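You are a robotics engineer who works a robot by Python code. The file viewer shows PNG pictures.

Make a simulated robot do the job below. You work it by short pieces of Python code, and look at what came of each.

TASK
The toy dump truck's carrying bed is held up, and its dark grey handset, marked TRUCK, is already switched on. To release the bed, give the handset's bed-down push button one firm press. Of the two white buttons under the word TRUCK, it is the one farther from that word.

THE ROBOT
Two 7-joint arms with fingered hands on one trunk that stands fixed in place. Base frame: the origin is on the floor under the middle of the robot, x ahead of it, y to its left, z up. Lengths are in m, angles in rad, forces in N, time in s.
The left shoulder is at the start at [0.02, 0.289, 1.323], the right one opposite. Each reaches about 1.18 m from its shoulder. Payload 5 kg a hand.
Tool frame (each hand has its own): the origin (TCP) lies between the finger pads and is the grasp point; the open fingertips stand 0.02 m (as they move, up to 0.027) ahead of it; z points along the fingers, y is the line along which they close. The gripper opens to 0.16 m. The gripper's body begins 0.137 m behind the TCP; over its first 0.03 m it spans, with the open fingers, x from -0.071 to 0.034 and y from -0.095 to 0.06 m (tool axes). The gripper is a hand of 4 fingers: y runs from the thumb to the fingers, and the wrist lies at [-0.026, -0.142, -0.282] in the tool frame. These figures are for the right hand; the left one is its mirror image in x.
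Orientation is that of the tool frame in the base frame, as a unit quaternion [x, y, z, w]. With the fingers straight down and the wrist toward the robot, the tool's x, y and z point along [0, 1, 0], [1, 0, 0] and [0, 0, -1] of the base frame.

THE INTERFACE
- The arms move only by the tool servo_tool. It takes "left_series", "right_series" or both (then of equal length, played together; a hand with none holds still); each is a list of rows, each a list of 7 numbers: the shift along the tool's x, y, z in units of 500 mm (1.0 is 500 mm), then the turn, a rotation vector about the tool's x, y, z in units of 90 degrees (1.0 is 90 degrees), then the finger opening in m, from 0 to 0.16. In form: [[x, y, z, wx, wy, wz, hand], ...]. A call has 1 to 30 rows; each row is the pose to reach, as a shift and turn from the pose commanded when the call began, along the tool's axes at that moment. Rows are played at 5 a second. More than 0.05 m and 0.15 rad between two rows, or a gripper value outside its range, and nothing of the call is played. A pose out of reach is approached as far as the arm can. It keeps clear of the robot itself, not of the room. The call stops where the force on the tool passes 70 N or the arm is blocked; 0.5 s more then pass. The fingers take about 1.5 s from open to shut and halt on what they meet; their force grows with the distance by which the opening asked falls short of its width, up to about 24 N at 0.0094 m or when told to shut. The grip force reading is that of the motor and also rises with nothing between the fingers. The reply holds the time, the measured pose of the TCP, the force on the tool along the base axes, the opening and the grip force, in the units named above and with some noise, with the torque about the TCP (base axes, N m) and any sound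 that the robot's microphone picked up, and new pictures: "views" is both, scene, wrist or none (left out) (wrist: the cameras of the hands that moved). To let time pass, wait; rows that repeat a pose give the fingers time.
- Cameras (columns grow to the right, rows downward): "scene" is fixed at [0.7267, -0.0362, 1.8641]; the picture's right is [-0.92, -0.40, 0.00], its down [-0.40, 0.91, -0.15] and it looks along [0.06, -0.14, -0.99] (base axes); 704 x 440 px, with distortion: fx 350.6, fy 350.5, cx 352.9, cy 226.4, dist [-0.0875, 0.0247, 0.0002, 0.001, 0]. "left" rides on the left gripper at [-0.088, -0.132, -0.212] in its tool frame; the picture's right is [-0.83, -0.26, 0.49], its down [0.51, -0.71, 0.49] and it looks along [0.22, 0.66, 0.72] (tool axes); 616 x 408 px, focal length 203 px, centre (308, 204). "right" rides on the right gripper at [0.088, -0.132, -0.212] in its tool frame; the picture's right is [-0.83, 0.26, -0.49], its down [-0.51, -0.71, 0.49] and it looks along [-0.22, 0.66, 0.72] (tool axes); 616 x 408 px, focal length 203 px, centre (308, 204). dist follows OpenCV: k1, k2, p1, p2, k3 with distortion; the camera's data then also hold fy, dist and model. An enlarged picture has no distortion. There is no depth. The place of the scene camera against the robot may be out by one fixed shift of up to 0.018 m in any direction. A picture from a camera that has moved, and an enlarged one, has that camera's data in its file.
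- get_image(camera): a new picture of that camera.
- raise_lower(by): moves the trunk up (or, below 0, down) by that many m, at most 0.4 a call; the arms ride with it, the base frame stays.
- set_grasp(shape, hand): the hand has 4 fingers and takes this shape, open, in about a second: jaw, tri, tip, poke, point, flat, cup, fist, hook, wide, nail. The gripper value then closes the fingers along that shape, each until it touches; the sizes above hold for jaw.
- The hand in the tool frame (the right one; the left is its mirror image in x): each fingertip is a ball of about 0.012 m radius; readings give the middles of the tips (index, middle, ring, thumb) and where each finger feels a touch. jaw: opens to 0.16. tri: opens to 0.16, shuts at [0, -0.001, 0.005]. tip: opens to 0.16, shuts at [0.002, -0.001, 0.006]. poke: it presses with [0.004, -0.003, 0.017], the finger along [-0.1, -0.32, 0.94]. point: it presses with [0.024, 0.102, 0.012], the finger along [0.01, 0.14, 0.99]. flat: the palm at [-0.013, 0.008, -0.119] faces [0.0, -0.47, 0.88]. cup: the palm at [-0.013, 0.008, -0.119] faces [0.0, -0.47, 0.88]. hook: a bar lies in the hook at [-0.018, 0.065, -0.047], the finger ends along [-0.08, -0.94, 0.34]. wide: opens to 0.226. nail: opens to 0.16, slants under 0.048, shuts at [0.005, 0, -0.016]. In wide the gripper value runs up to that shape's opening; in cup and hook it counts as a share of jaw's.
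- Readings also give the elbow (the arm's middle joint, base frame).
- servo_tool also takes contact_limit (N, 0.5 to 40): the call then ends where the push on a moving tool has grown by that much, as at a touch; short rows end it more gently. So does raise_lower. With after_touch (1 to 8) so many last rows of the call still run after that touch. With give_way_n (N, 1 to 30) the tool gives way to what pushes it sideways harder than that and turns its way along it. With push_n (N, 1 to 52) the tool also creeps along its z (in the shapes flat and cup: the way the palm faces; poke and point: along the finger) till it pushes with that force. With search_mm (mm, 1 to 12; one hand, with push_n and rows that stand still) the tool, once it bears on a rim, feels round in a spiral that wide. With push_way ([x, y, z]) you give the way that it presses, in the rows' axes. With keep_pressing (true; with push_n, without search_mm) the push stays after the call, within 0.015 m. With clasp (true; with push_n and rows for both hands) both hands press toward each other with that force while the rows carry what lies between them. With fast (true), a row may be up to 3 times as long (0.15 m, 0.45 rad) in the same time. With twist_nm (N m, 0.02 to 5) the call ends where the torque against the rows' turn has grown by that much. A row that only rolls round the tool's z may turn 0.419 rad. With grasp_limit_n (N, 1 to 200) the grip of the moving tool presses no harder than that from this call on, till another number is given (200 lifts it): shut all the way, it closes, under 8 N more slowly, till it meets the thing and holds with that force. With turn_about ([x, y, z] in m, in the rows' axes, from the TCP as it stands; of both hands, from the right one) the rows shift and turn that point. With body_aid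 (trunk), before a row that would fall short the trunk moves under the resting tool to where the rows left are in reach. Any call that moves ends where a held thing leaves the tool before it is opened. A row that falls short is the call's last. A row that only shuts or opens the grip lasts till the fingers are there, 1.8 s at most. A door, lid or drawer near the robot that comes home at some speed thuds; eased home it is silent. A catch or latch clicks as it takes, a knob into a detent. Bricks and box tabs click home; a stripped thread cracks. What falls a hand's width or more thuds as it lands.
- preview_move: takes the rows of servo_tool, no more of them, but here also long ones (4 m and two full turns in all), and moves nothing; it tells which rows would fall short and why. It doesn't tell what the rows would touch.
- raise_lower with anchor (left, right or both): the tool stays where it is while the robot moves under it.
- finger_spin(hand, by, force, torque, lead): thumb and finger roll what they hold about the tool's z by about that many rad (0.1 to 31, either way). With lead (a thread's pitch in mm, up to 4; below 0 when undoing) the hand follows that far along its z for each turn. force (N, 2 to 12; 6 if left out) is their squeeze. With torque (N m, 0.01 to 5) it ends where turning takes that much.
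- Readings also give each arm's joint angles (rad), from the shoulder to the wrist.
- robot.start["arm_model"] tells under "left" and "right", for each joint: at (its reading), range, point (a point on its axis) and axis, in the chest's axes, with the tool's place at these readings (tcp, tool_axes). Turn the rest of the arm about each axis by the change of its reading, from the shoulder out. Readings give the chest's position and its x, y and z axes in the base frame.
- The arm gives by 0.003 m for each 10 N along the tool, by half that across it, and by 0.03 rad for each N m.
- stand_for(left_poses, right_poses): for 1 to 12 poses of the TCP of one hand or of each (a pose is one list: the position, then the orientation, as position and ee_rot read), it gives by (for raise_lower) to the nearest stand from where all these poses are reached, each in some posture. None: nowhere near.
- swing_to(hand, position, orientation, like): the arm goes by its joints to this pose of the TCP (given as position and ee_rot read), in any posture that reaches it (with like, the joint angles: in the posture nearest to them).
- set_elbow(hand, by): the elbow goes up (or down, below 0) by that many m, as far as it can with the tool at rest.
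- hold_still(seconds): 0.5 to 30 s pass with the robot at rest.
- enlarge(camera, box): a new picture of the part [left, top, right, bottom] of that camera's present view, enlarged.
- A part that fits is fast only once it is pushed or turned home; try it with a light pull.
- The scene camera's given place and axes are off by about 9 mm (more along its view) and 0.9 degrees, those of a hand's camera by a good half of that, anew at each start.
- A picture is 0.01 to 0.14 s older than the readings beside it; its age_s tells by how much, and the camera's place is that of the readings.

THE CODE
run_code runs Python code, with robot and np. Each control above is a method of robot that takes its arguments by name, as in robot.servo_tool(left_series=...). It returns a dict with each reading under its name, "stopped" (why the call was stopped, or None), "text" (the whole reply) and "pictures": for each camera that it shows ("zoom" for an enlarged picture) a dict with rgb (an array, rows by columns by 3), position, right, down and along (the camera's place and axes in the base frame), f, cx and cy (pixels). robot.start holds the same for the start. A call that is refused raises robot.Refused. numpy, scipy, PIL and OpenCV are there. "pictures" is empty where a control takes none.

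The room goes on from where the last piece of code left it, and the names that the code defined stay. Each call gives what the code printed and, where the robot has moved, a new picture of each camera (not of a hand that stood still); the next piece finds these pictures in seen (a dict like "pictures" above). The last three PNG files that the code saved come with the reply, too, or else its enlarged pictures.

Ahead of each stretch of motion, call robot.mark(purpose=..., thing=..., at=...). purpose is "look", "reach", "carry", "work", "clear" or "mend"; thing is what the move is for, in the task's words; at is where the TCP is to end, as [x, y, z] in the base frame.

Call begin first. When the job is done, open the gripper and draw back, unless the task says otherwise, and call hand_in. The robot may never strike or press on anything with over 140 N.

Request:
begin()

```text
The code runs in /workdir/runs/start0.
clock: 0.0
left_position: [0.6803, 0.2037, 1.09]
left_ee_rot: [0.707, 0.708, 0.0, -0.001]
left_contact_force: [0.0, 0.5, 0.6]
left_ft_torque: [0.03, -0.01, 0.04]
left_finger_gap: 0.1596
left_finger_force: 0.0
left_shape: jaw
left_fingertips: [[-0.0111, 0.0912, 0.0048], [0.0192, 0.0922, 0.0062], [0.0479, 0.0926, 0.0], [0.0001, -0.0922, 0.0027]]
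left_joint angles: [2.639, -0.11, 0.059, 2.03, 0.206, 0.047, -0.082]
left_elbow: [0.2667, 0.2365, 1.6963]
right_position: [0.654, -0.387, 1.1249]
right_ee_rot: [0.707, 0.707, 0.001, -0.002]
right_contact_force: [0.1, -0.2, 0.4]
right_ft_torque: [-0.01, -0.01, -0.02]
right_finger_gap: 0.1595
right_finger_force: 0.1
right_shape: jaw
right_fingertips: [[0.0114, 0.0903, 0.0052], [-0.0186, 0.0921, 0.0056], [-0.0475, 0.0934, 0.0001], [-0.0002, -0.0931, 0.0028]]
right_joint angles: [2.752, 0.248, -0.133, 2.047, -0.26, -0.037, -0.019]
right_elbow: [0.2179, -0.4032, 1.7102]
trunk travel left (down, up): [-0.325, 0.365]
chest position: [0.0106, -0.0006, 1.3219]
chest axes: [[1.0, 0.0, -0.0069], [0.0, 1.0, 0.0014], [0.0069, -0.0014, 1.0]]
at 0 s; pictures: scene, right, left
```

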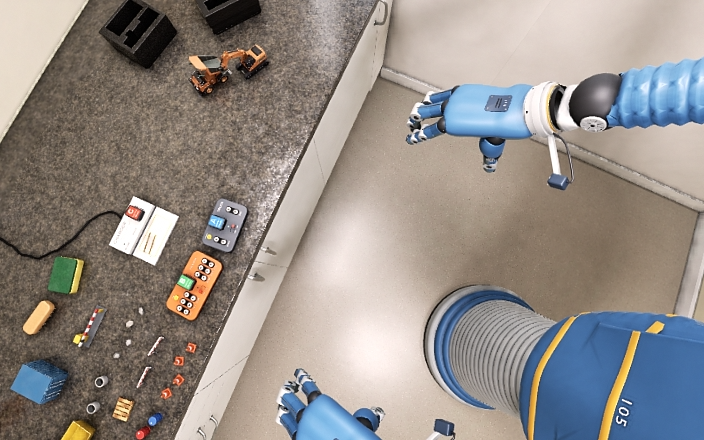

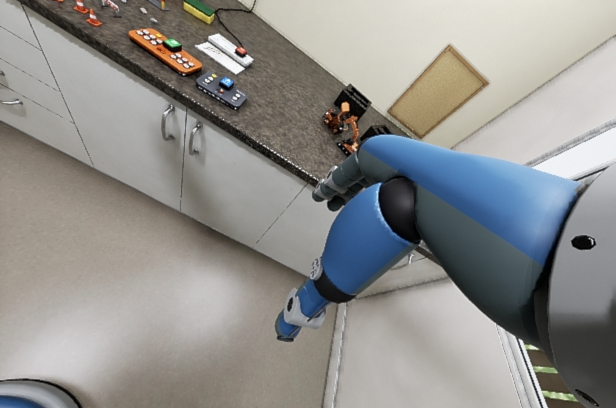

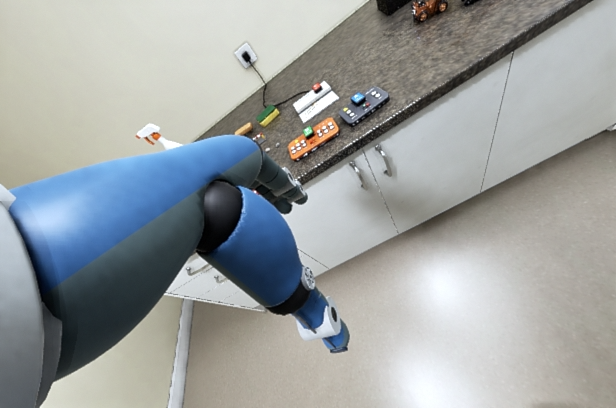

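```python
import numpy as np
from PIL import Image
for k,v in robot.start['pictures'].items():
    print(k,{a:(np.round(b,4).tolist() if a!='rgb' and not isinstance(b,str) and b is not None else (b.shape if a=='rgb' else b)) for a,b in v.items()})
z1=robot.enlarge(camera='scene',box=[185,186,265,266])
z2=robot.enlarge(camera='scene',box=[175,25,285,115])
z3=robot.enlarge(camera='left',box=[325,70,405,140])
for z in (z1,z2,z3):
    v=z['pictures']['zoom']
    print({a:(np.round(b,4).tolist() if a!='rgb' and not isinstance(b,str) and b is not None else (b.shape if a=='rgb' else b)) for a,b in v.items()})
```

```text
scene {'position': [0.7267, -0.0362, 1.8641], 'right': [-0.9166, -0.3998, 0.0], 'down': [-0.3952, 0.9061, -0.151], 'along': [0.0604, -0.1384, -0.9885], 'f': 350.6, 'cx': 352.9, 'cy': 226.4, 'fy': 350.5, 'dist': [-0.0875, 0.0247, 0.0002, 0.001, 0.0], 'model': 'radial', 'age_s': 0.064, 'rgb': (440, 704, 3)}
right {'position': [0.5231, -0.2994, 1.339], 'right': [0.2601, -0.8341, 0.4863], 'down': [-0.7097, -0.5067, -0.4895], 'along': [0.6547, -0.2177, -0.7238], 'f': 203.1, 'cx': 308.0, 'cy': 204.0, 'age_s': 0.027, 'rgb': (408, 616, 3)}
left {'position': [0.5485, 0.1164, 1.3025], 'right': [-0.2595, -0.8338, -0.4872], 'down': [-0.7097, 0.5068, -0.4894], 'along': [0.655, 0.2188, -0.7233], 'f': 203.1, 'cx': 308.0, 'cy': 204.0, 'age_s': 0.03, 'rgb': (408, 616, 3)}
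{'position': [0.7267, -0.0362, 1.8641], 'right': [-0.9166, -0.3998, 0.0], 'down': [-0.3952, 0.9061, -0.151], 'along': [0.0604, -0.1384, -0.9885], 'f': 1892.6, 'cx': 1054.1, 'cy': 222.9, 'age_s': 0.064, 'rgb': (442, 704, 3)}
{'position': [0.7267, -0.0362, 1.8641], 'right': [-0.9166, -0.3998, 0.0], 'down': [-0.3952, 0.9061, -0.151], 'along': [0.0604, -0.1384, -0.9885], 'f': 1567.2, 'cx': 923.8, 'cy': 945.8, 'age_s': 0.064, 'rgb': (442, 704, 3)}
{'position': [0.5485, 0.1164, 1.3025], 'right': [-0.2595, -0.8338, -0.4872], 'down': [-0.7097, 0.5068, -0.4894], 'along': [0.655, 0.2188, -0.7233], 'f': 1184.0, 'cx': -24.2, 'cy': 781.0, 'age_s': 0.03, 'rgb': (408, 616, 3)}
at 0 s; pictures: 002_zoom.png, 003_zoom.png, 004_zoom.png
```

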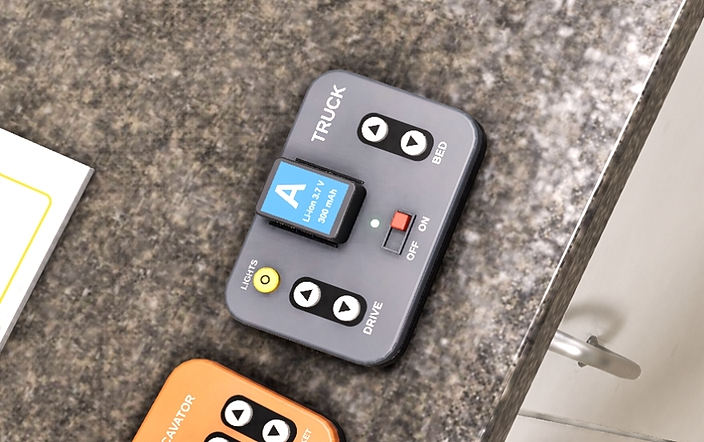

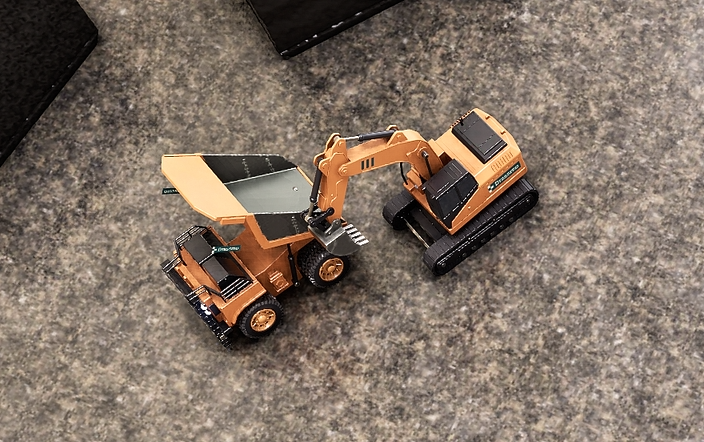

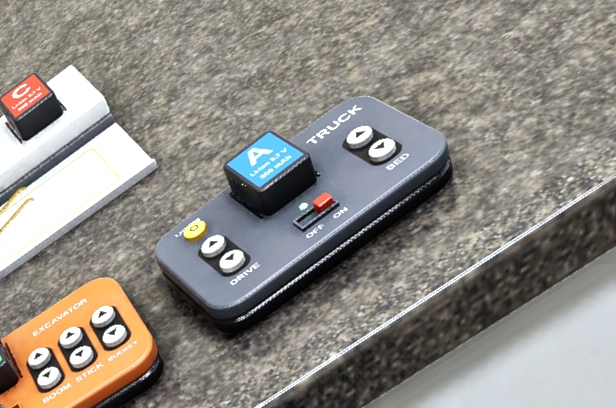

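```python
zs=robot.enlarge(camera='scene',box=[205,190,255,240])['pictures']['zoom']
zl=robot.enlarge(camera='left',box=[335,80,400,125])['pictures']['zoom']
zr=robot.enlarge(camera='right',box=[190,65,255,115])['pictures']['zoom']
for v in (zs,zl,zr):
    print({a:(np.round(b,4).tolist() if a!='rgb' and not isinstance(b,str) and b is not None else (b.shape if a=='rgb' else b)) for a,b in v.items()})
```

```text
{'position': [0.7267, -0.0362, 1.8641], 'right': [-0.9166, -0.3998, 0.0], 'down': [-0.3952, 0.9061, -0.151], 'along': [0.0604, -0.1384, -0.9885], 'f': 3038.2, 'cx': 1431.9, 'cy': 321.4, 'age_s': 0.064, 'rgb': (442, 704, 3)}
{'position': [0.5485, 0.1164, 1.3025], 'right': [-0.2595, -0.8338, -0.4872], 'down': [-0.7097, 0.5068, -0.4894], 'along': [0.655, 0.2188, -0.7233], 'f': 1841.8, 'cx': -231.5, 'cy': 1124.3, 'age_s': 0.03, 'rgb': (408, 616, 3)}
{'position': [0.5231, -0.2994, 1.339], 'right': [0.2601, -0.8341, 0.4863], 'down': [-0.7097, -0.5067, -0.4895], 'along': [0.6547, -0.2177, -0.7238], 'f': 1657.6, 'cx': 1005.7, 'cy': 1134.2, 'age_s': 0.027, 'rgb': (408, 616, 3)}
at 0 s; pictures: 005_zoom.png, 006_zoom.png, 007_zoom.png
```

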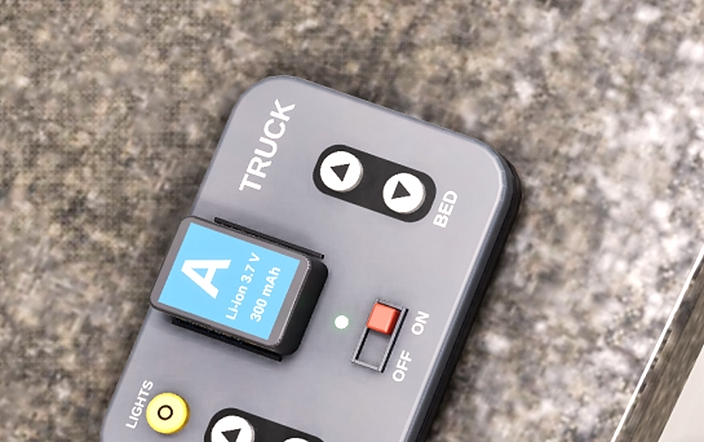

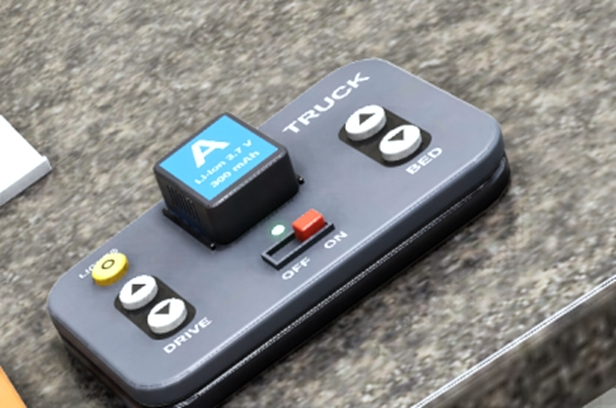

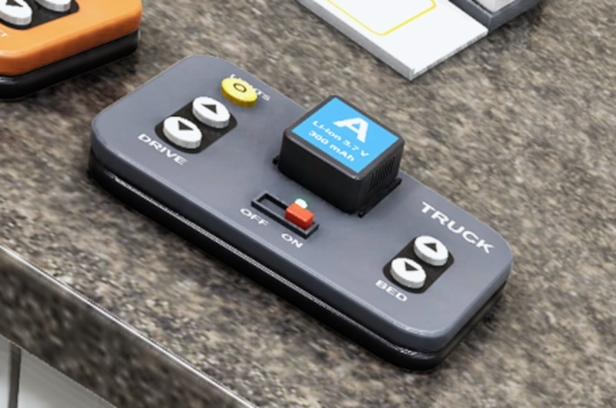

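```python
def ray(v,u,w):
    d=np.array(v['along'])+np.array(v['right'])*(u-v['cx'])/v['f']+np.array(v['down'])*(w-v['cy'])/v['f']
    return np.array(v['position']),d/np.linalg.norm(d)
def tri(rs):
    A=np.zeros((3,3));b=np.zeros(3)
    for o,d in rs:
        M=np.eye(3)-np.outer(d,d);A+=M;b+=M@o
    p=np.linalg.solve(A,b)
    return p,[np.round((np.eye(3)-np.outer(d,d))@(p-o),4) for o,d in rs]
def proj(v,p):
    q=np.array(p)-np.array(v['position'])
    z=q@v['along']
    return np.array([v['cx']+v['f']*(q@v['right'])/z, v['cy']+v['f']*(q@v['down'])/z])
pts={'down':[(403,192),(400,139),(408,268)],'up':[(341,171),(365,118),(431,247)],
 'yellow':[(166,412),(109,264),(239,88)],'led':[(342,322),(278,230),(301,203)],'red':[(382,317),(308,219),(299,211)],'bat':[(228,281),(216,157),(343,137)]}
for k,(a,b,c) in pts.items():
    rs=[ray(zs,*a),ray(zl,*b),ray(zr,*c)]
    p,e=tri(rs);print(k,np.round(p,4),e)
    p,e=tri(rs[1:]);print('   hands',np.round(p,4),e)
print(robot.start['arm_model'])
print([k for k in robot.start])
```

```text
down [ 1.0951 -0.0797  0.9399] [array([ 0.0031, -0.0043,  0.0014]), array([ 0.0001, -0.0007,  0.0006]), array([-0.0032,  0.005 , -0.002 ])]
   hands [ 1.1045 -0.082   0.9352] [array([0.0011, 0.0001, 0.0016]), array([-0.0011, -0.0001, -0.0016])]
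up [ 1.1157 -0.0782  0.9397] [array([ 0.003 , -0.0046,  0.0014]), array([ 0.    , -0.0005,  0.0003]), array([-0.003 ,  0.0051, -0.0017])]
   hands [ 1.1252 -0.0806  0.9352] [array([0.0009, 0.0001, 0.0013]), array([-0.0009, -0.0001, -0.0013])]
yellow [1.1315 0.0098 0.9394] [array([ 0.0033, -0.0055,  0.0011]), array([0.0001, 0.0002, 0.0001]), array([-0.0034,  0.0053, -0.0012])]
   hands [1.1412 0.0079 0.9348] [array([0.0007, 0.    , 0.0012]), array([-0.0007, -0.    , -0.0012])]
led [ 1.0958 -0.0363  0.9367] [array([ 0.0035, -0.005 ,  0.0014]), array([ 0.    , -0.0005,  0.0002]), array([-0.0035,  0.0055, -0.0016])]
   hands [ 1.1062 -0.0383  0.9316] [array([0.0009, 0.0001, 0.0014]), array([-0.0009, -0.0001, -0.0014])]
red [ 1.0828 -0.0423  0.9425] [array([ 0.0034, -0.0046,  0.0013]), array([-0.    , -0.0006,  0.0002]), array([-0.0034,  0.0052, -0.0016])]
   hands [ 1.0926 -0.0443  0.9377] [array([0.0009, 0.    , 0.0013]), array([-0.0009, -0.    , -0.0013])]
bat [ 1.1269 -0.0336  0.9513] [array([ 0.0029, -0.0048,  0.0012]), array([-0.0003, -0.0001, -0.0004]), array([-0.0026,  0.0049, -0.0008])]
   hands [ 1.1358 -0.0357  0.9473] [array([0.0003, 0.    , 0.0006]), array([-0.0003, -0.    , -0.0006])]
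{'left': {'at': [2.63859, -0.10978, 0.05917, 2.02982, 0.20647, 0.04643, -0.08186], 'range': [[-1.15192, 2.96706], [-0.40143, 2.56563], [-2.56563, 2.56563], [0.03491, 2.51327], [-2.86234, 2.86234], [-2.00713, 2.00713], [-3.00197, 3.00197]], 'point': [[0.0108, 0.21, 0.0007], [0.0108, 0.2909, 0.0006], [0.0743, 0.2763, 0.1179], [0.2527, 0.2404, 0.375], [0.3567, 0.2354, 0.2866], [0.518, 0.2339, 0.0569], [0.5517, 0.2338, 0.0134]], 'axis': [[0.0, -1.0, 0.0014], [-0.8795, 0.0007, 0.4759], [-0.473, 0.1083, -0.8744], [0.104, 0.9923, 0.0667], [-0.5747, 0.0052, 0.8184], [0.0646, -0.9966, 0.0517], [-0.612, 0.0014, 0.7909]], 'slides': [False, False, False, False, False, False, False], 'tcp': [0.664, 0.207, -0.2231], 'tool_axes': [[0.0001, 1.0, -0.0017], [0.9999, -0.0001, 0.0128], [0.0128, -0.0017, -0.9999]]}, 'right': {'at': [2.75238, 0.24731, -0.13177, 2.04797, -0.26075, -0.0363, -0.01868], 'range': [[-1.15192, 2.96706], [-0.40143, 2.56563], [-2.56563, 2.56563], [0.03491, 2.51327], [-2.86234, 2.86234], [-2.00713, 2.00713], [-3.00197, 3.00197]], 'point': [[0.0108, -0.2064, 0.0013], [0.0108, -0.2873, 0.0014], [0.0593, -0.3199, 0.1221], [0.204, -0.4006, 0.39], [0.3141, -0.4104, 0.3099], [0.4939, -0.4109, 0.0943], [0.5275, -0.411, 0.0508]], 'axis': [[0.0, -1.0, 0.0014], [0.9278, -0.0005, -0.373], [0.3617, -0.2436, 0.8999], [0.2125, 0.9614, 0.1748], [0.6403, -0.0018, -0.7681], [-0.0149, -0.9998, -0.0101], [0.612, -0.0012, -0.7908]], 'slides': [False, False, False, False, False, False, False], 'tcp': [0.6399, -0.3849, -0.1859], 'tool_axes': [[0.0001, 1.0, -0.0014], [0.9999, -0.0001, 0.0128], [0.0128, -0.0014, -0.9999]]}}
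['stopped', 'text', 'clock', 'left_position', 'left_ee_rot', 'left_contact_force', 'left_ft_torque', 'left_finger_gap', 'left_finger_force', 'left_shape', 'left_fingertips', 'left_joint angles', 'left_elbow', 'right_position', 'right_ee_rot', 'right_contact_force', 'right_ft_torque', 'right_finger_gap', 'right_finger_force', 'right_shape', 'right_fingertips', 'right_joint angles', 'right_elbow', 'trunk travel left (down, up)', 'chest position', 'chest axes', 'pictures', 'arm_model']
at 0 s; pictures: none, as the robot has not moved
```

```python
from scipy.spatial.transform import Rotation as Rot
B=np.array([1.100,-0.081,0.937])
fdir=np.array([-0.1,-0.32,0.94]);fdir/=np.linalg.norm(fdir)
tipT=np.array([0.004,-0.003,0.017])
R0=Rot.from_matrix(np.array([[0,1,0],[1,0,0],[0,0,-1]]).T)
def ori(pitch,yaw,roll=0):
    # pitch: tool z tilted forward by this many degrees
    return Rot.from_euler('z',yaw,degrees=True)*Rot.from_euler('y',-pitch,degrees=True)*Rot.from_euler('x',roll,degrees=True)*R0
def rows_to(p0,r0,p1,r1,n,hand,ease=False):
    dp=r0.inv().apply(np.array(p1)-p0); dr=(r0.inv()*r1).as_rotvec()
    out=[]
    for i in range(1,n+1):
        s=i/n
        if ease: s=s*s*(3-2*s)
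        out.append([*(dp*s/0.5),*(dr*s/(np.pi/2)),hand])
    return [list(map(float,r)) for r in out]
st=robot.start
p0=np.array(st['right_position']);r0=Rot.from_quat(st['right_ee_rot'])
for pitch in (19,25,30,35,40,45):
    R=ori(pitch,10)
    P=B-R.apply(tipT)-np.array([0,0,0.004])
    w=P+R.apply([-0.026,-0.142,-0.282])
    s=robot.stand_for(right_poses=[[*P,*R.as_quat()]])
    pv=robot.preview_move(right_series=rows_to(p0,r0,P,R,15,0.16))
    print(pitch,'finger',np.round(R.apply(fdir),2),'wrist',np.round(w,3),np.round(np.linalg.norm(w-[0.02,-0.289,1.323]),3))
    print('  ',s['text']);print('  ',pv['text'])
```

```text
19 finger [ 0.02 -0.1  -0.99] wrist [ 0.88 -0.15  1.17] 0.884
   by: None
   right hand would fall short: row 15 (row 15: the arm is stretched; short by 0.025 m and 0.017 rad; no clear posture reaches the last pose from here; with body_aid the robot looks for a place from which the rows are in reach)
right fingertips at the last pose, as now bent (base frame): [[1.183, -0.06, 0.977], [1.189, -0.089, 0.977], [1.193, -0.118, 0.983], [1.013, -0.101, 0.919]]
25 finger [ 0.12 -0.08 -0.99] wrist [ 0.857 -0.154  1.145] 0.866
   by: None
   every row is in reach
right fingertips at the last pose, as now bent (base frame): [[1.178, -0.061, 0.986], [1.185, -0.09, 0.985], [1.188, -0.119, 0.991], [1.015, -0.101, 0.91]]
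30 finger [ 0.21 -0.07 -0.98] wrist [ 0.839 -0.157  1.122] 0.854
   by: None
   every row is in reach
right fingertips at the last pose, as now bent (base frame): [[1.174, -0.061, 0.993], [1.18, -0.091, 0.992], [1.183, -0.12, 0.998], [1.018, -0.1, 0.902]]
35 finger [ 0.29 -0.05 -0.96] wrist [ 0.824 -0.16   1.098] 0.845
   by: -0.2
   every row is in reach
right fingertips at the last pose, as now bent (base frame): [[1.168, -0.062, 0.999], [1.175, -0.092, 0.999], [1.177, -0.121, 1.004], [1.021, -0.1, 0.895]]
40 finger [ 0.37 -0.04 -0.93] wrist [ 0.811 -0.162  1.073] 0.839
   by: -0.2
   every row is in reach
right fingertips at the last pose, as now bent (base frame): [[1.163, -0.063, 1.005], [1.169, -0.093, 1.005], [1.171, -0.122, 1.01], [1.025, -0.099, 0.888]]
45 finger [ 0.45 -0.02 -0.89] wrist [ 0.8   -0.164  1.046] 0.837
   by: -0.2
   every row is in reach
right fingertips at the last pose, as now bent (base frame): [[1.156, -0.064, 1.01], [1.163, -0.094, 1.01], [1.165, -0.123, 1.015], [1.029, -0.099, 0.881]]
at 0 s; pictures: scene
```

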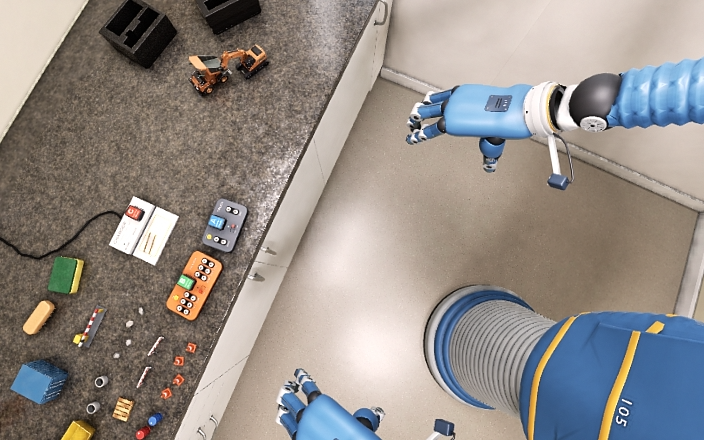

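```python
Rp=ori(35,8)
Ph=B+np.array([0,0,0.06])-Rp.apply(tipT)
robot.mark(purpose='reach',thing="the TRUCK handset's bed-down push button",at=[float(x) for x in Ph])
r=robot.set_grasp(shape='poke',hand='right')
print(r['text'])
p0=np.array(r['right_position']);r0=Rot.from_quat(r['right_ee_rot'])
rows=rows_to(p0,r0,Ph,Rp,18,0.16,ease=True)
pv=robot.preview_move(right_series=rows);print(pv['text'])
if 'every row is in reach' in pv['text']:
    r=robot.servo_tool(right_series=rows,views='both')
    print(r['text']); print(Ph,Rp.as_quat())
```

```text
clock: 1.6
left_position: [0.6791, 0.2041, 1.0894]
left_ee_rot: [0.707, 0.708, 0.0, -0.001]
left_contact_force: [-0.3, -0.3, 0.9]
left_ft_torque: [0.0, 0.01, 0.01]
left_finger_gap: 0.1596
left_finger_force: 0.0
left_shape: jaw
left_fingertips: [[-0.0111, 0.0912, 0.0048], [0.0192, 0.0922, 0.0062], [0.0479, 0.0926, 0.0], [0.0001, -0.0922, 0.0027]]
left_joint angles: [2.639, -0.112, 0.059, 2.03, 0.206, 0.044, -0.082]
left_elbow: [0.2659, 0.2368, 1.6966]
right_position: [0.6551, -0.3877, 1.1266]
right_ee_rot: [0.707, 0.707, 0.0, -0.002]
right_contact_force: [-0.8, 1.2, 0.4]
right_ft_torque: [-0.01, -0.07, -0.09]
right_finger_gap: 0.0001
right_finger_force: 0.0
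right_shape: poke
right_fingertips: [[0.0051, 0.0052, 0.0053], [-0.016, -0.0047, -0.0658], [-0.0451, -0.0094, -0.0782], [0.0245, -0.0004, -0.056]]
right_joint angles: [2.752, 0.246, -0.131, 2.047, -0.26, -0.042, -0.019]
right_elbow: [0.2181, -0.4032, 1.7119]
trunk travel left (down, up): [-0.325, 0.365]
chest position: [0.0101, -0.0005, 1.3219]
chest axes: [[1.0, 0.0, -0.0067], [0.0, 1.0, 0.0013], [0.0067, -0.0013, 1.0]]
every row is in reach
right fingertips at the last pose, as now bent (base frame): [[1.101, -0.08, 1.012], [1.053, -0.107, 1.065], [1.047, -0.137, 1.073], [1.056, -0.067, 1.059]]
clock: 6.9
left_position: [0.6788, 0.2044, 1.0896]
left_ee_rot: [0.707, 0.708, 0.0, -0.001]
left_contact_force: [-0.1, 0.3, -0.5]
left_ft_torque: [-0.03, -0.03, -0.03]
left_finger_gap: 0.1596
left_finger_force: 0.1
left_shape: jaw
left_fingertips: [[-0.0111, 0.0912, 0.0048], [0.0192, 0.0922, 0.0062], [0.0479, 0.0926, 0.0], [0.0001, -0.0922, 0.0027]]
left_joint angles: [2.646, -0.112, 0.061, 2.039, 0.208, 0.047, -0.08]
left_elbow: [0.2628, 0.2391, 1.6987]
right_position: [1.0925, -0.085, 1.0138]
right_ee_rot: [0.624, 0.72, 0.227, 0.2]
right_contact_force: [0.1, 0.6, 0.4]
right_ft_torque: [-0.04, 0.0, -0.02]
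right_finger_gap: 0.0001
right_finger_force: 0.1
right_shape: poke
right_fingertips: [[0.0049, 0.0009, 0.0058], [-0.016, -0.0048, -0.0749], [-0.0445, -0.0107, -0.0874], [0.0108, -0.0061, -0.0637]]
right_joint angles: [1.78, -0.208, -0.058, 0.824, 0.068, 0.312, 0.04]
right_elbow: [0.4544, -0.1997, 1.3808]
right joints allow a turn about the tool's z of: [0.0, 0.0]
trunk travel left (down, up): [-0.325, 0.365]
chest position: [0.0113, -0.0003, 1.3225]
chest axes: [[1.0, 0.0, -0.009], [0.0, 1.0, -0.0005], [0.009, 0.0005, 1.0]]
[ 1.09333433 -0.08597611  1.01264631] [0.62569462 0.71977932 0.22694555 0.19728075]
at 7 s; pictures: scene, right
```

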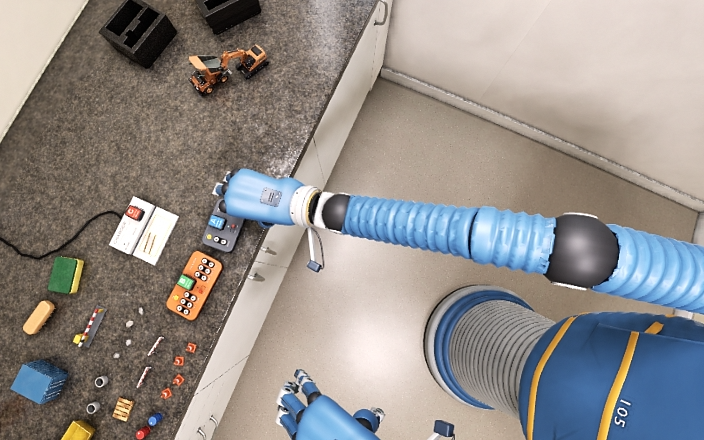

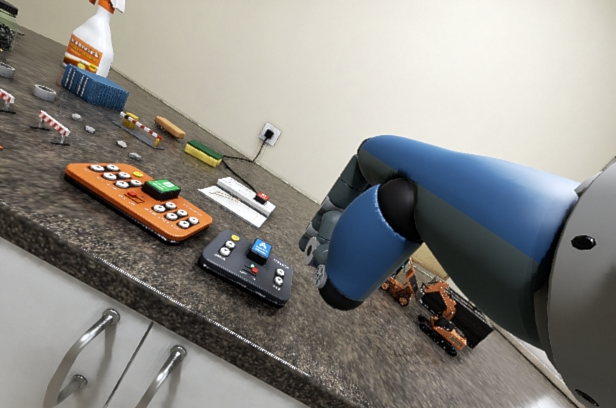

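```python
hov=r
zr2=robot.enlarge(camera='right',box=[215,215,335,305])['pictures']['zoom']
gl=robot.get_image(camera='left')
Rm=Rot.from_quat(hov['right_ee_rot']);Pm=np.array(hov['right_position'])
tipc=Pm+Rm.apply(hov['right_fingertips'][0]);print('tip centre',tipc)
print('in left',proj(gl['pictures']['left'],tipc),proj(gl['pictures']['left'],B))
zl2=robot.enlarge(camera='left',box=[335,55,425,125])['pictures']['zoom']
for v in (zr2,zl2):
    print({a:(np.round(b,4).tolist() if a!='rgb' and not isinstance(b,str) and b is not None else (b.shape if a=='rgb' else b)) for a,b in v.items()})
    print(proj(v,tipc),proj(v,B))
```

```text
tip centre [ 1.09585412 -0.07959441  1.0095586 ]
in left [371.80870515  71.21841394] [378.18122838  94.87280389]
{'position': [0.8529, -0.0302, 1.1117], 'right': [0.0485, -0.8336, 0.5503], 'down': [-0.2233, -0.546, -0.8075], 'along': [0.9735, -0.0836, -0.2126], 'f': 920.9, 'cx': 457.6, 'cy': -49.9, 'age_s': 0.054, 'rgb': (408, 616, 3)}
[446.19246997 143.84411918] [321.04854228 321.24824294]
{'position': [0.5487, 0.1175, 1.3021], 'right': [-0.2585, -0.8339, -0.4876], 'down': [-0.7093, 0.5065, -0.4902], 'along': [0.6558, 0.2191, -0.7224], 'f': 1184.0, 'cx': -111.7, 'cy': 868.5, 'age_s': 0.023, 'rgb': (408, 616, 3)}
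[260.28181632  94.43107881] [297.43133628 232.32767016]
at 7 s; pictures: 025_zoom.png, 027_zoom.png
```

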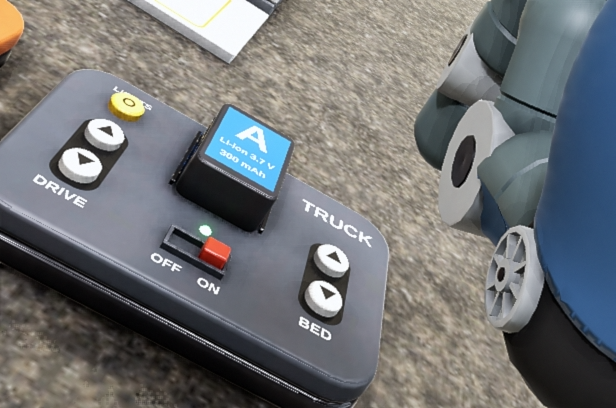

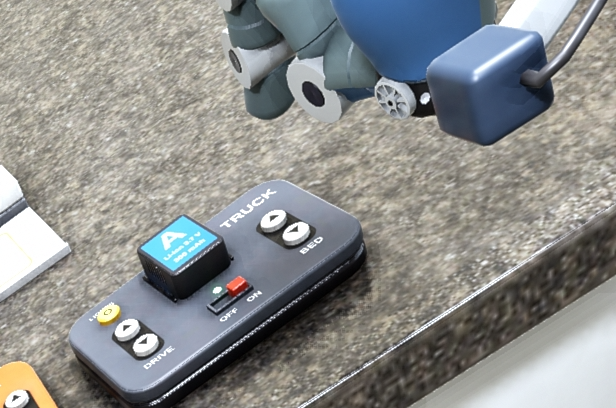

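```python
import cv2
za=robot.enlarge(camera='right',box=[285,222,335,267])['pictures']['zoom']
zb=robot.enlarge(camera='left',box=[355,52,400,87])['pictures']['zoom']
def circ(v,p,rad):
    o=np.array(v['position']);d=p-o;L=np.linalg.norm(d);d/=L
    a=np.cross(d,[0,0,1]);a/=np.linalg.norm(a);b=np.cross(d,a)
    return np.array([proj(v,p+rad*(np.cos(t)*a+np.sin(t)*b)) for t in np.linspace(0,2*np.pi,60)])
for nm,v in (('a',za),('b',zb)):
    im=cv2.resize(np.array(v['rgb']).copy(),None,fx=2,fy=2,interpolation=cv2.INTER_CUBIC)
    for q in circ(v,tipc,0.012): cv2.circle(im,(int(q[0]*2),int(q[1]*2)),2,(255,0,0),-1)
    q=proj(v,tipc);cv2.circle(im,(int(q[0]*2),int(q[1]*2)),3,(255,255,0),-1);print(q,v['f'],v['cx'],v['cy'])
    Image.fromarray(im).save(f'tip_{nm}.png')
```

```text
[267.08493994 224.28823837] 1841.8 289.9 -163.2
[241.76363264 223.76215762] 2368.0 -502.2 1771.9
at 7 s; pictures: tip_a.png, tip_b.png
```

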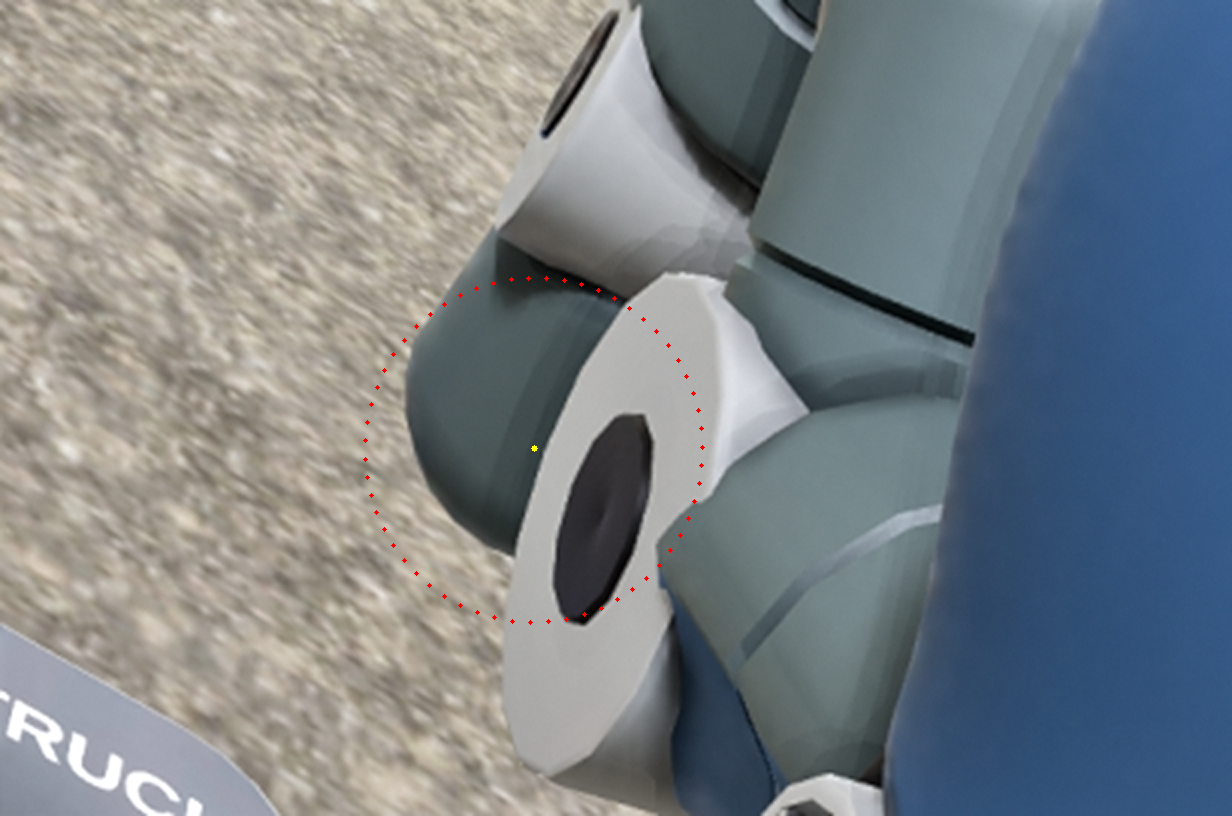

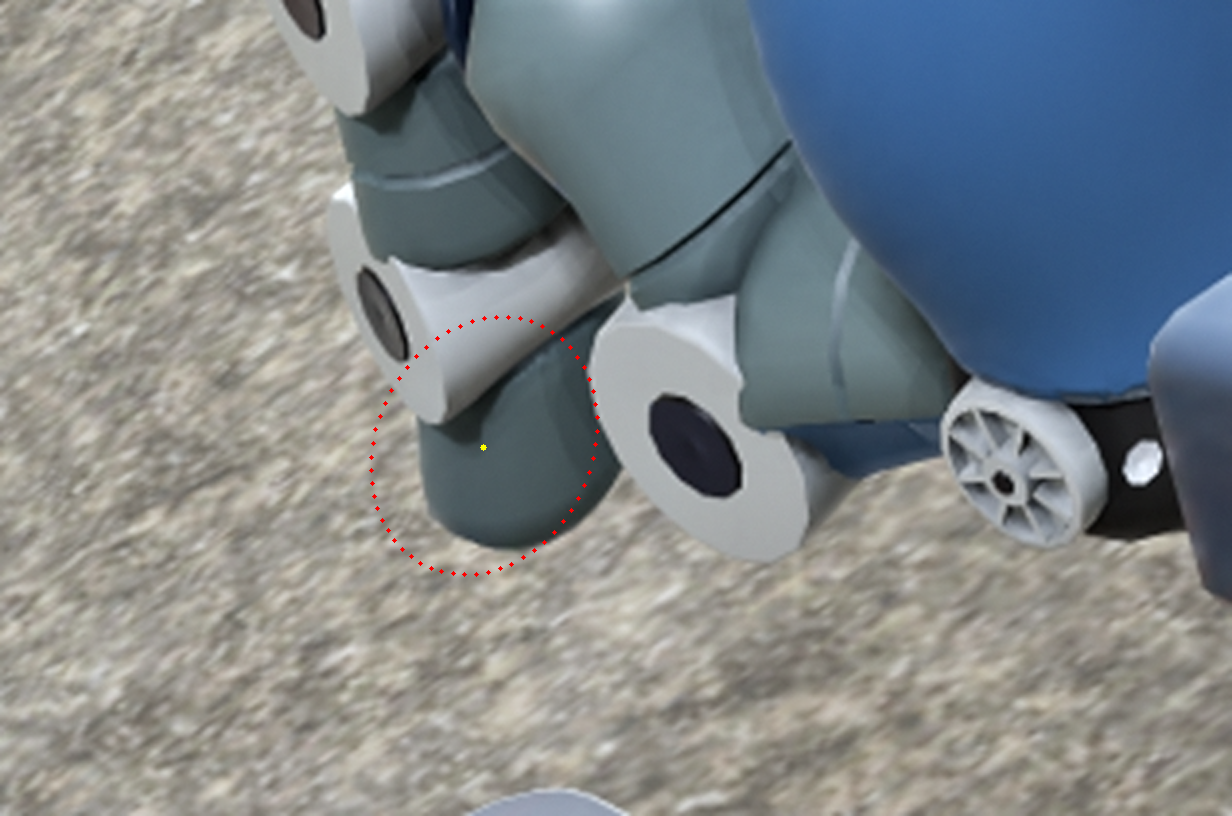

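```python
from scipy.optimize import least_squares
names=['down','up','yellow','led','red','bat']
obs=[]
for k in names:
    a,b,c=pts[k]
    obs+=[(zs,'s',k,a),(zl,'l',k,b),(zr,'r',k,c)]
r2={'down':(325.5,295.5),'up':(332,257.5),'yellow':(128,102.5),'led':(205.5,230.5),'red':(216,250),'bat':(247,148)}
l2={'down':(296,231.5),'up':(273,218),'yellow':(108.5,311.5),'led':(217.5,290),'red':(237,283.5),'bat':(177.5,243)}
for k in names: obs+=[(zr2,'r',k,r2[k]),(zl2,'l',k,l2[k])]
tipobs=[(za,'r',(565/2,400/2)),(zb,'l',(525/2,440/2))]
def projc(v,e,p):
    A=np.array([v['right'],v['down'],v['along']])
    q=A@(np.array(p)-v['position'])
    q=Rot.from_rotvec(e[3:]).apply(q-e[:3])
    return np.array([v['cx']+v['f']*q[0]/q[2],v['cy']+v['f']*q[1]/q[2]]),q[2]
def res(x,use_tip=True):
    E={'s':x[0:6],'l':x[6:12],'r':x[12:18]};P=x[18:].reshape(-1,3)
    out=[E['s'][:3]/0.009,E['s'][3:]/0.010,E['l'][:3]/0.003,E['l'][3:]/0.006,E['r'][:3]/0.003,E['r'][3:]/0.006]
    for v,c,k,uv in obs:
        q,z=projc(v,E[c],P[names.index(k)])
        out.append((q-uv)*z/v['f']/(0.0012 if k in('down','up','yellow') else 0.002))
    if use_tip:
        for v,c,uv in tipobs:
            q,z=projc(v,E[c],tipc);out.append((q-uv)*z/v['f']/0.001)
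    return np.concatenate(out)
x0=np.concatenate([np.zeros(18),np.tile(B,6)])
for ut in (False,True):
    s=least_squares(res,x0,args=(ut,))
    C=np.linalg.inv(s.jac.T@s.jac)
    print(ut,s.cost,np.round(s.x[:18].reshape(3,6),4));print(np.round(s.x[18:].reshape(-1,3),4));print(np.round(np.sqrt(np.diag(C))[18:21],4))
sol=s.x.copy()
```

```text
False 5.371106049663629 [[-0.0058 -0.0046  0.0003 -0.0054  0.0065 -0.003 ]
 [-0.0015 -0.0009  0.0002 -0.0015  0.0036  0.0028]
 [ 0.      0.0017 -0.0033 -0.0016 -0.     -0.004 ]]
[[ 1.1093 -0.0801  0.9361]
 [ 1.1302 -0.0786  0.9361]
 [ 1.1456  0.0103  0.9365]
 [ 1.1098 -0.0362  0.9333]
 [ 1.0966 -0.0421  0.9389]
 [ 1.141  -0.0336  0.9486]]
[0.0058 0.0032 0.0043]
True 5.769369591127558 [[-0.0056 -0.004   0.0007 -0.0047  0.006  -0.0028]
 [-0.0014 -0.0002  0.0007  0.0006  0.0036  0.0021]
 [-0.0015  0.0027 -0.0035 -0.0004  0.0008 -0.0053]]
[[ 1.1087 -0.0791  0.934 ]
 [ 1.1297 -0.0776  0.9339]
 [ 1.1451  0.0113  0.9344]
 [ 1.1093 -0.0352  0.9312]
 [ 1.096  -0.0412  0.9369]
 [ 1.1406 -0.0326  0.9464]]
[0.0046 0.0014 0.0029]
at 7 s; pictures: none, as the robot has not moved
```

```python
Bt=sol[18:21].copy()
d=Bt+np.array([0,0,0.024])-tipc
Pc=Ph+d
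robot.mark(purpose='reach',thing="the TRUCK handset's bed-down push button",at=[float(x) for x in Pc])
rows=rows_to(Ph,Rp,Pc,Rp,6,0.16,ease=True)
pv=robot.preview_move(right_series=rows);print(pv['text'])
if 'every row is in reach' in pv['text']:
    h2=robot.servo_tool(right_series=rows,views='none')
    print(h2['text'])
    tip2=np.array(h2['right_position'])+Rot.from_quat(h2['right_ee_rot']).apply(h2['right_fingertips'][0]);print(tip2)
    zr3=robot.enlarge(camera='right',box=[265,215,335,280])['pictures']['zoom']
    zl3=robot.enlarge(camera='left',box=[355,70,405,105])['pictures']['zoom']
    for v,c in ((zr3,sol[12:18]),(zl3,sol[6:12])):
        print(v['f'],projc(v,c,tip2)[0],projc(v,c,Bt)[0],projc(v,c,sol[21:24])[0])
```

```text
every row is in reach
right fingertips at the last pose, as now bent (base frame): [[1.109, -0.08, 0.959], [1.062, -0.107, 1.02], [1.054, -0.138, 1.027], [1.063, -0.08, 1.011]]
clock: 8.5
left_position: [0.6789, 0.2045, 1.0896]
left_ee_rot: [0.707, 0.708, 0.0, -0.001]
left_contact_force: [0.7, -0.3, 0.5]
left_ft_torque: [-0.03, 0.01, -0.02]
left_finger_gap: 0.1596
left_finger_force: 0.1
left_shape: jaw
left_fingertips: [[-0.0111, 0.0912, 0.0048], [0.0192, 0.0922, 0.0062], [0.0479, 0.0926, 0.0], [0.0001, -0.0922, 0.0027]]
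left_joint angles: [2.646, -0.112, 0.061, 2.039, 0.208, 0.049, -0.08]
left_elbow: [0.2593, 0.2356, 1.6975]
right_position: [1.1052, -0.0848, 0.9622]
right_ee_rot: [0.624, 0.722, 0.225, 0.198]
right_contact_force: [0.2, 0.0, -0.2]
right_ft_torque: [0.02, -0.07, 0.01]
right_finger_gap: 0.0001
right_finger_force: 0.1
right_shape: poke
right_fingertips: [[0.0049, 0.0009, 0.0058], [-0.016, -0.0048, -0.0749], [-0.0445, -0.0107, -0.0874], [0.0108, -0.0061, -0.0637]]
right_joint angles: [1.625, -0.199, -0.087, 0.621, 0.086, 0.258, 0.021]
right_elbow: [0.458, -0.2025, 1.3128]
right joints allow a turn about the tool's z of: [0.0, 0.0]
trunk travel left (down, up): [-0.325, 0.365]
chest position: [0.0116, -0.0004, 1.3225]
chest axes: [[1.0, 0.0, -0.0093], [0.0, 1.0, -0.0005], [0.0093, 0.0005, 1.0]]
[ 1.10851376 -0.07939123  0.95793102]
1275.1 [350.90609185 186.40502526] [288.47238641 271.78782048] [292.39927073 223.88749117]
2368.0 [263.64808995 203.28294797] [286.15180197 290.79091204] [241.11444826 265.25795463]
at 9 s; pictures: scene, right, 032_zoom.png, 033_zoom.png
```

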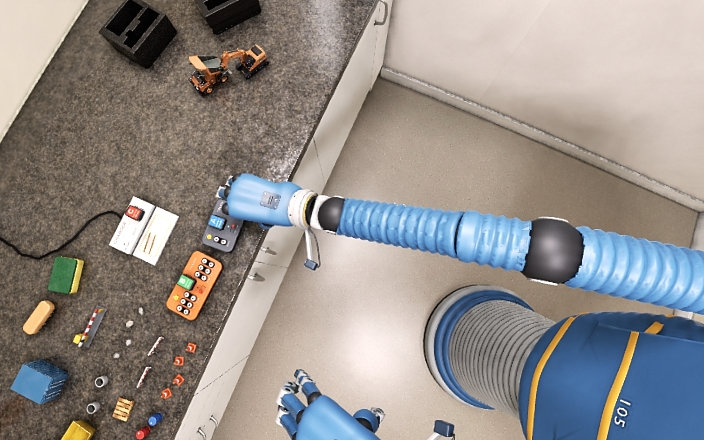

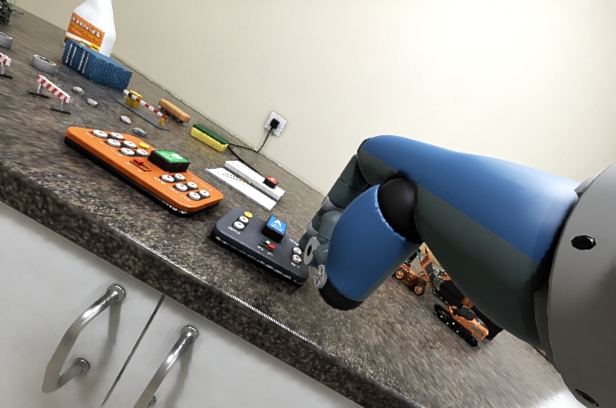

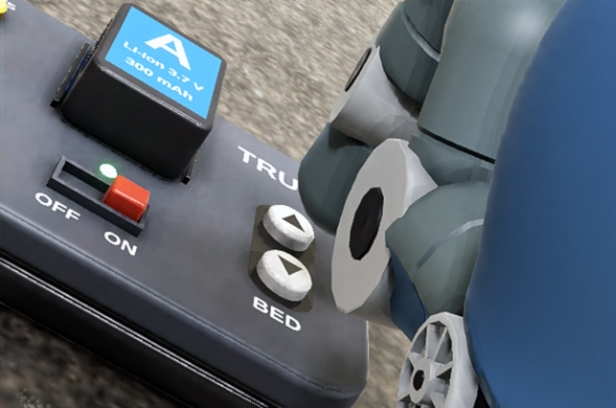

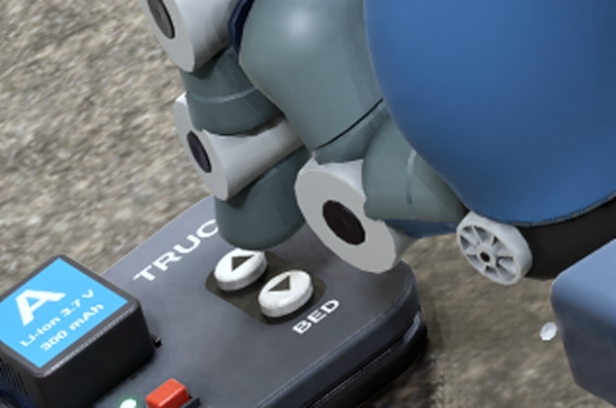

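```python
zs3=robot.enlarge(camera='scene',box=[200,168,262,228])['pictures']['zoom']
print(zs3['f'],projc(zs3,sol[:6],tip2)[0],projc(zs3,sol[:6],Bt)[0],projc(zs3,sol[:6],sol[21:24])[0])
zl4=robot.enlarge(camera='left',box=[340,40,420,105])['pictures']['zoom']
zt0=robot.enlarge(camera='scene',box=[180,40,250,100])['pictures']['zoom']
```

```text
2528.2 [366.60153863 309.80141051] [388.03024165 323.07550667] [336.39270645 305.01521028]
at 9 s; pictures: 035_zoom.png, 036_zoom.png, 037_zoom.png
```

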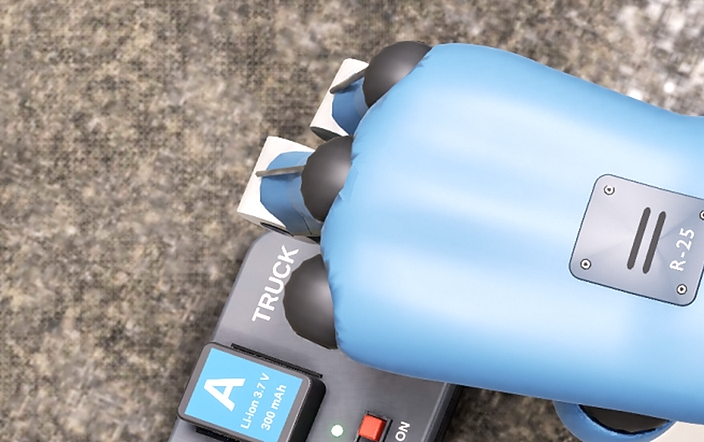

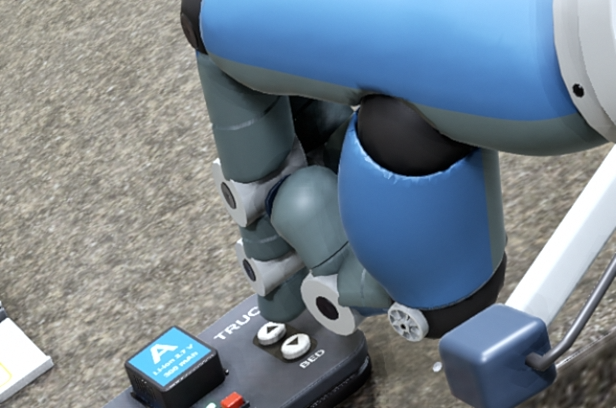

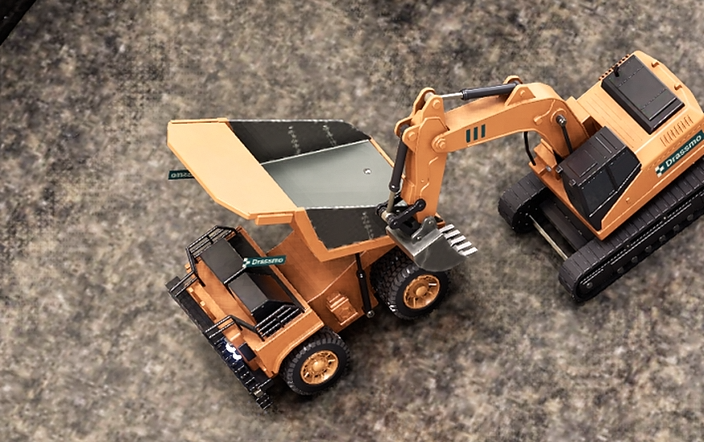

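```python
h0=0.910
def E_of(c,x): return {'s':x[0:6],'l':x[6:12],'r':x[12:18]}[c]
def projN(v,e,P):
    A=np.array([v['right'],v['down'],v['along']])
    q=(P-np.array(v['position']))@A.T
    q=Rot.from_rotvec(e[3:]).apply(q-e[:3])
    return np.stack([v['cx']+v['f']*q[:,0]/q[:,2],v['cy']+v['f']*q[:,1]/q[:,2]],1),q[:,2]
xs=np.arange(1.0,1.6,0.001);ys=np.arange(-0.65,0.35,0.001)
GX,GY=np.meshgrid(xs,ys,indexing='ij')
def rect(v,c,x,h):
    P=np.stack([GX.ravel(),GY.ravel(),np.full(GX.size,h)],1)
    uv,z=projN(v,E_of(c,x),P)
    m=uv.reshape(*GX.shape,2).astype(np.float32)-0.5
    im=cv2.remap(np.array(v['rgb']),m[...,0],m[...,1],cv2.INTER_CUBIC)
    H,W=v['rgb'].shape[:2]
    ok=(m[...,0]>1)&(m[...,0]<W-2)&(m[...,1]>1)&(m[...,1]<H-2)&(z.reshape(GX.shape)>0)
    im[~ok]=0
    return im,ok
tiles=[robot.enlarge(camera='scene',box=b)['pictures']['zoom'] for b in ([120,0,380,160],[20,90,300,265],[0,230,260,400])]
rn=robot.enlarge(camera='right',box=[100,150,330,300])['pictures']['zoom']
ln=robot.enlarge(camera='left',box=[260,20,480,165])['pictures']['zoom']
r_start=robot.start['pictures']['right'];r_h1=hov['pictures']['right']
ims=[rect(v,c,sol,h0)[0] for v,c in ((tiles[1],'s'),(rn,'r'),(r_start,'r'),(zr,'r'),(ln,'l'),(zr2,'r'))]
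Image.fromarray(np.vstack([np.hstack(ims[:2]),np.hstack(ims[2:4]),np.hstack(ims[4:])])).save('rect.png')
```

```text
at 9 s; pictures: rect.png
```

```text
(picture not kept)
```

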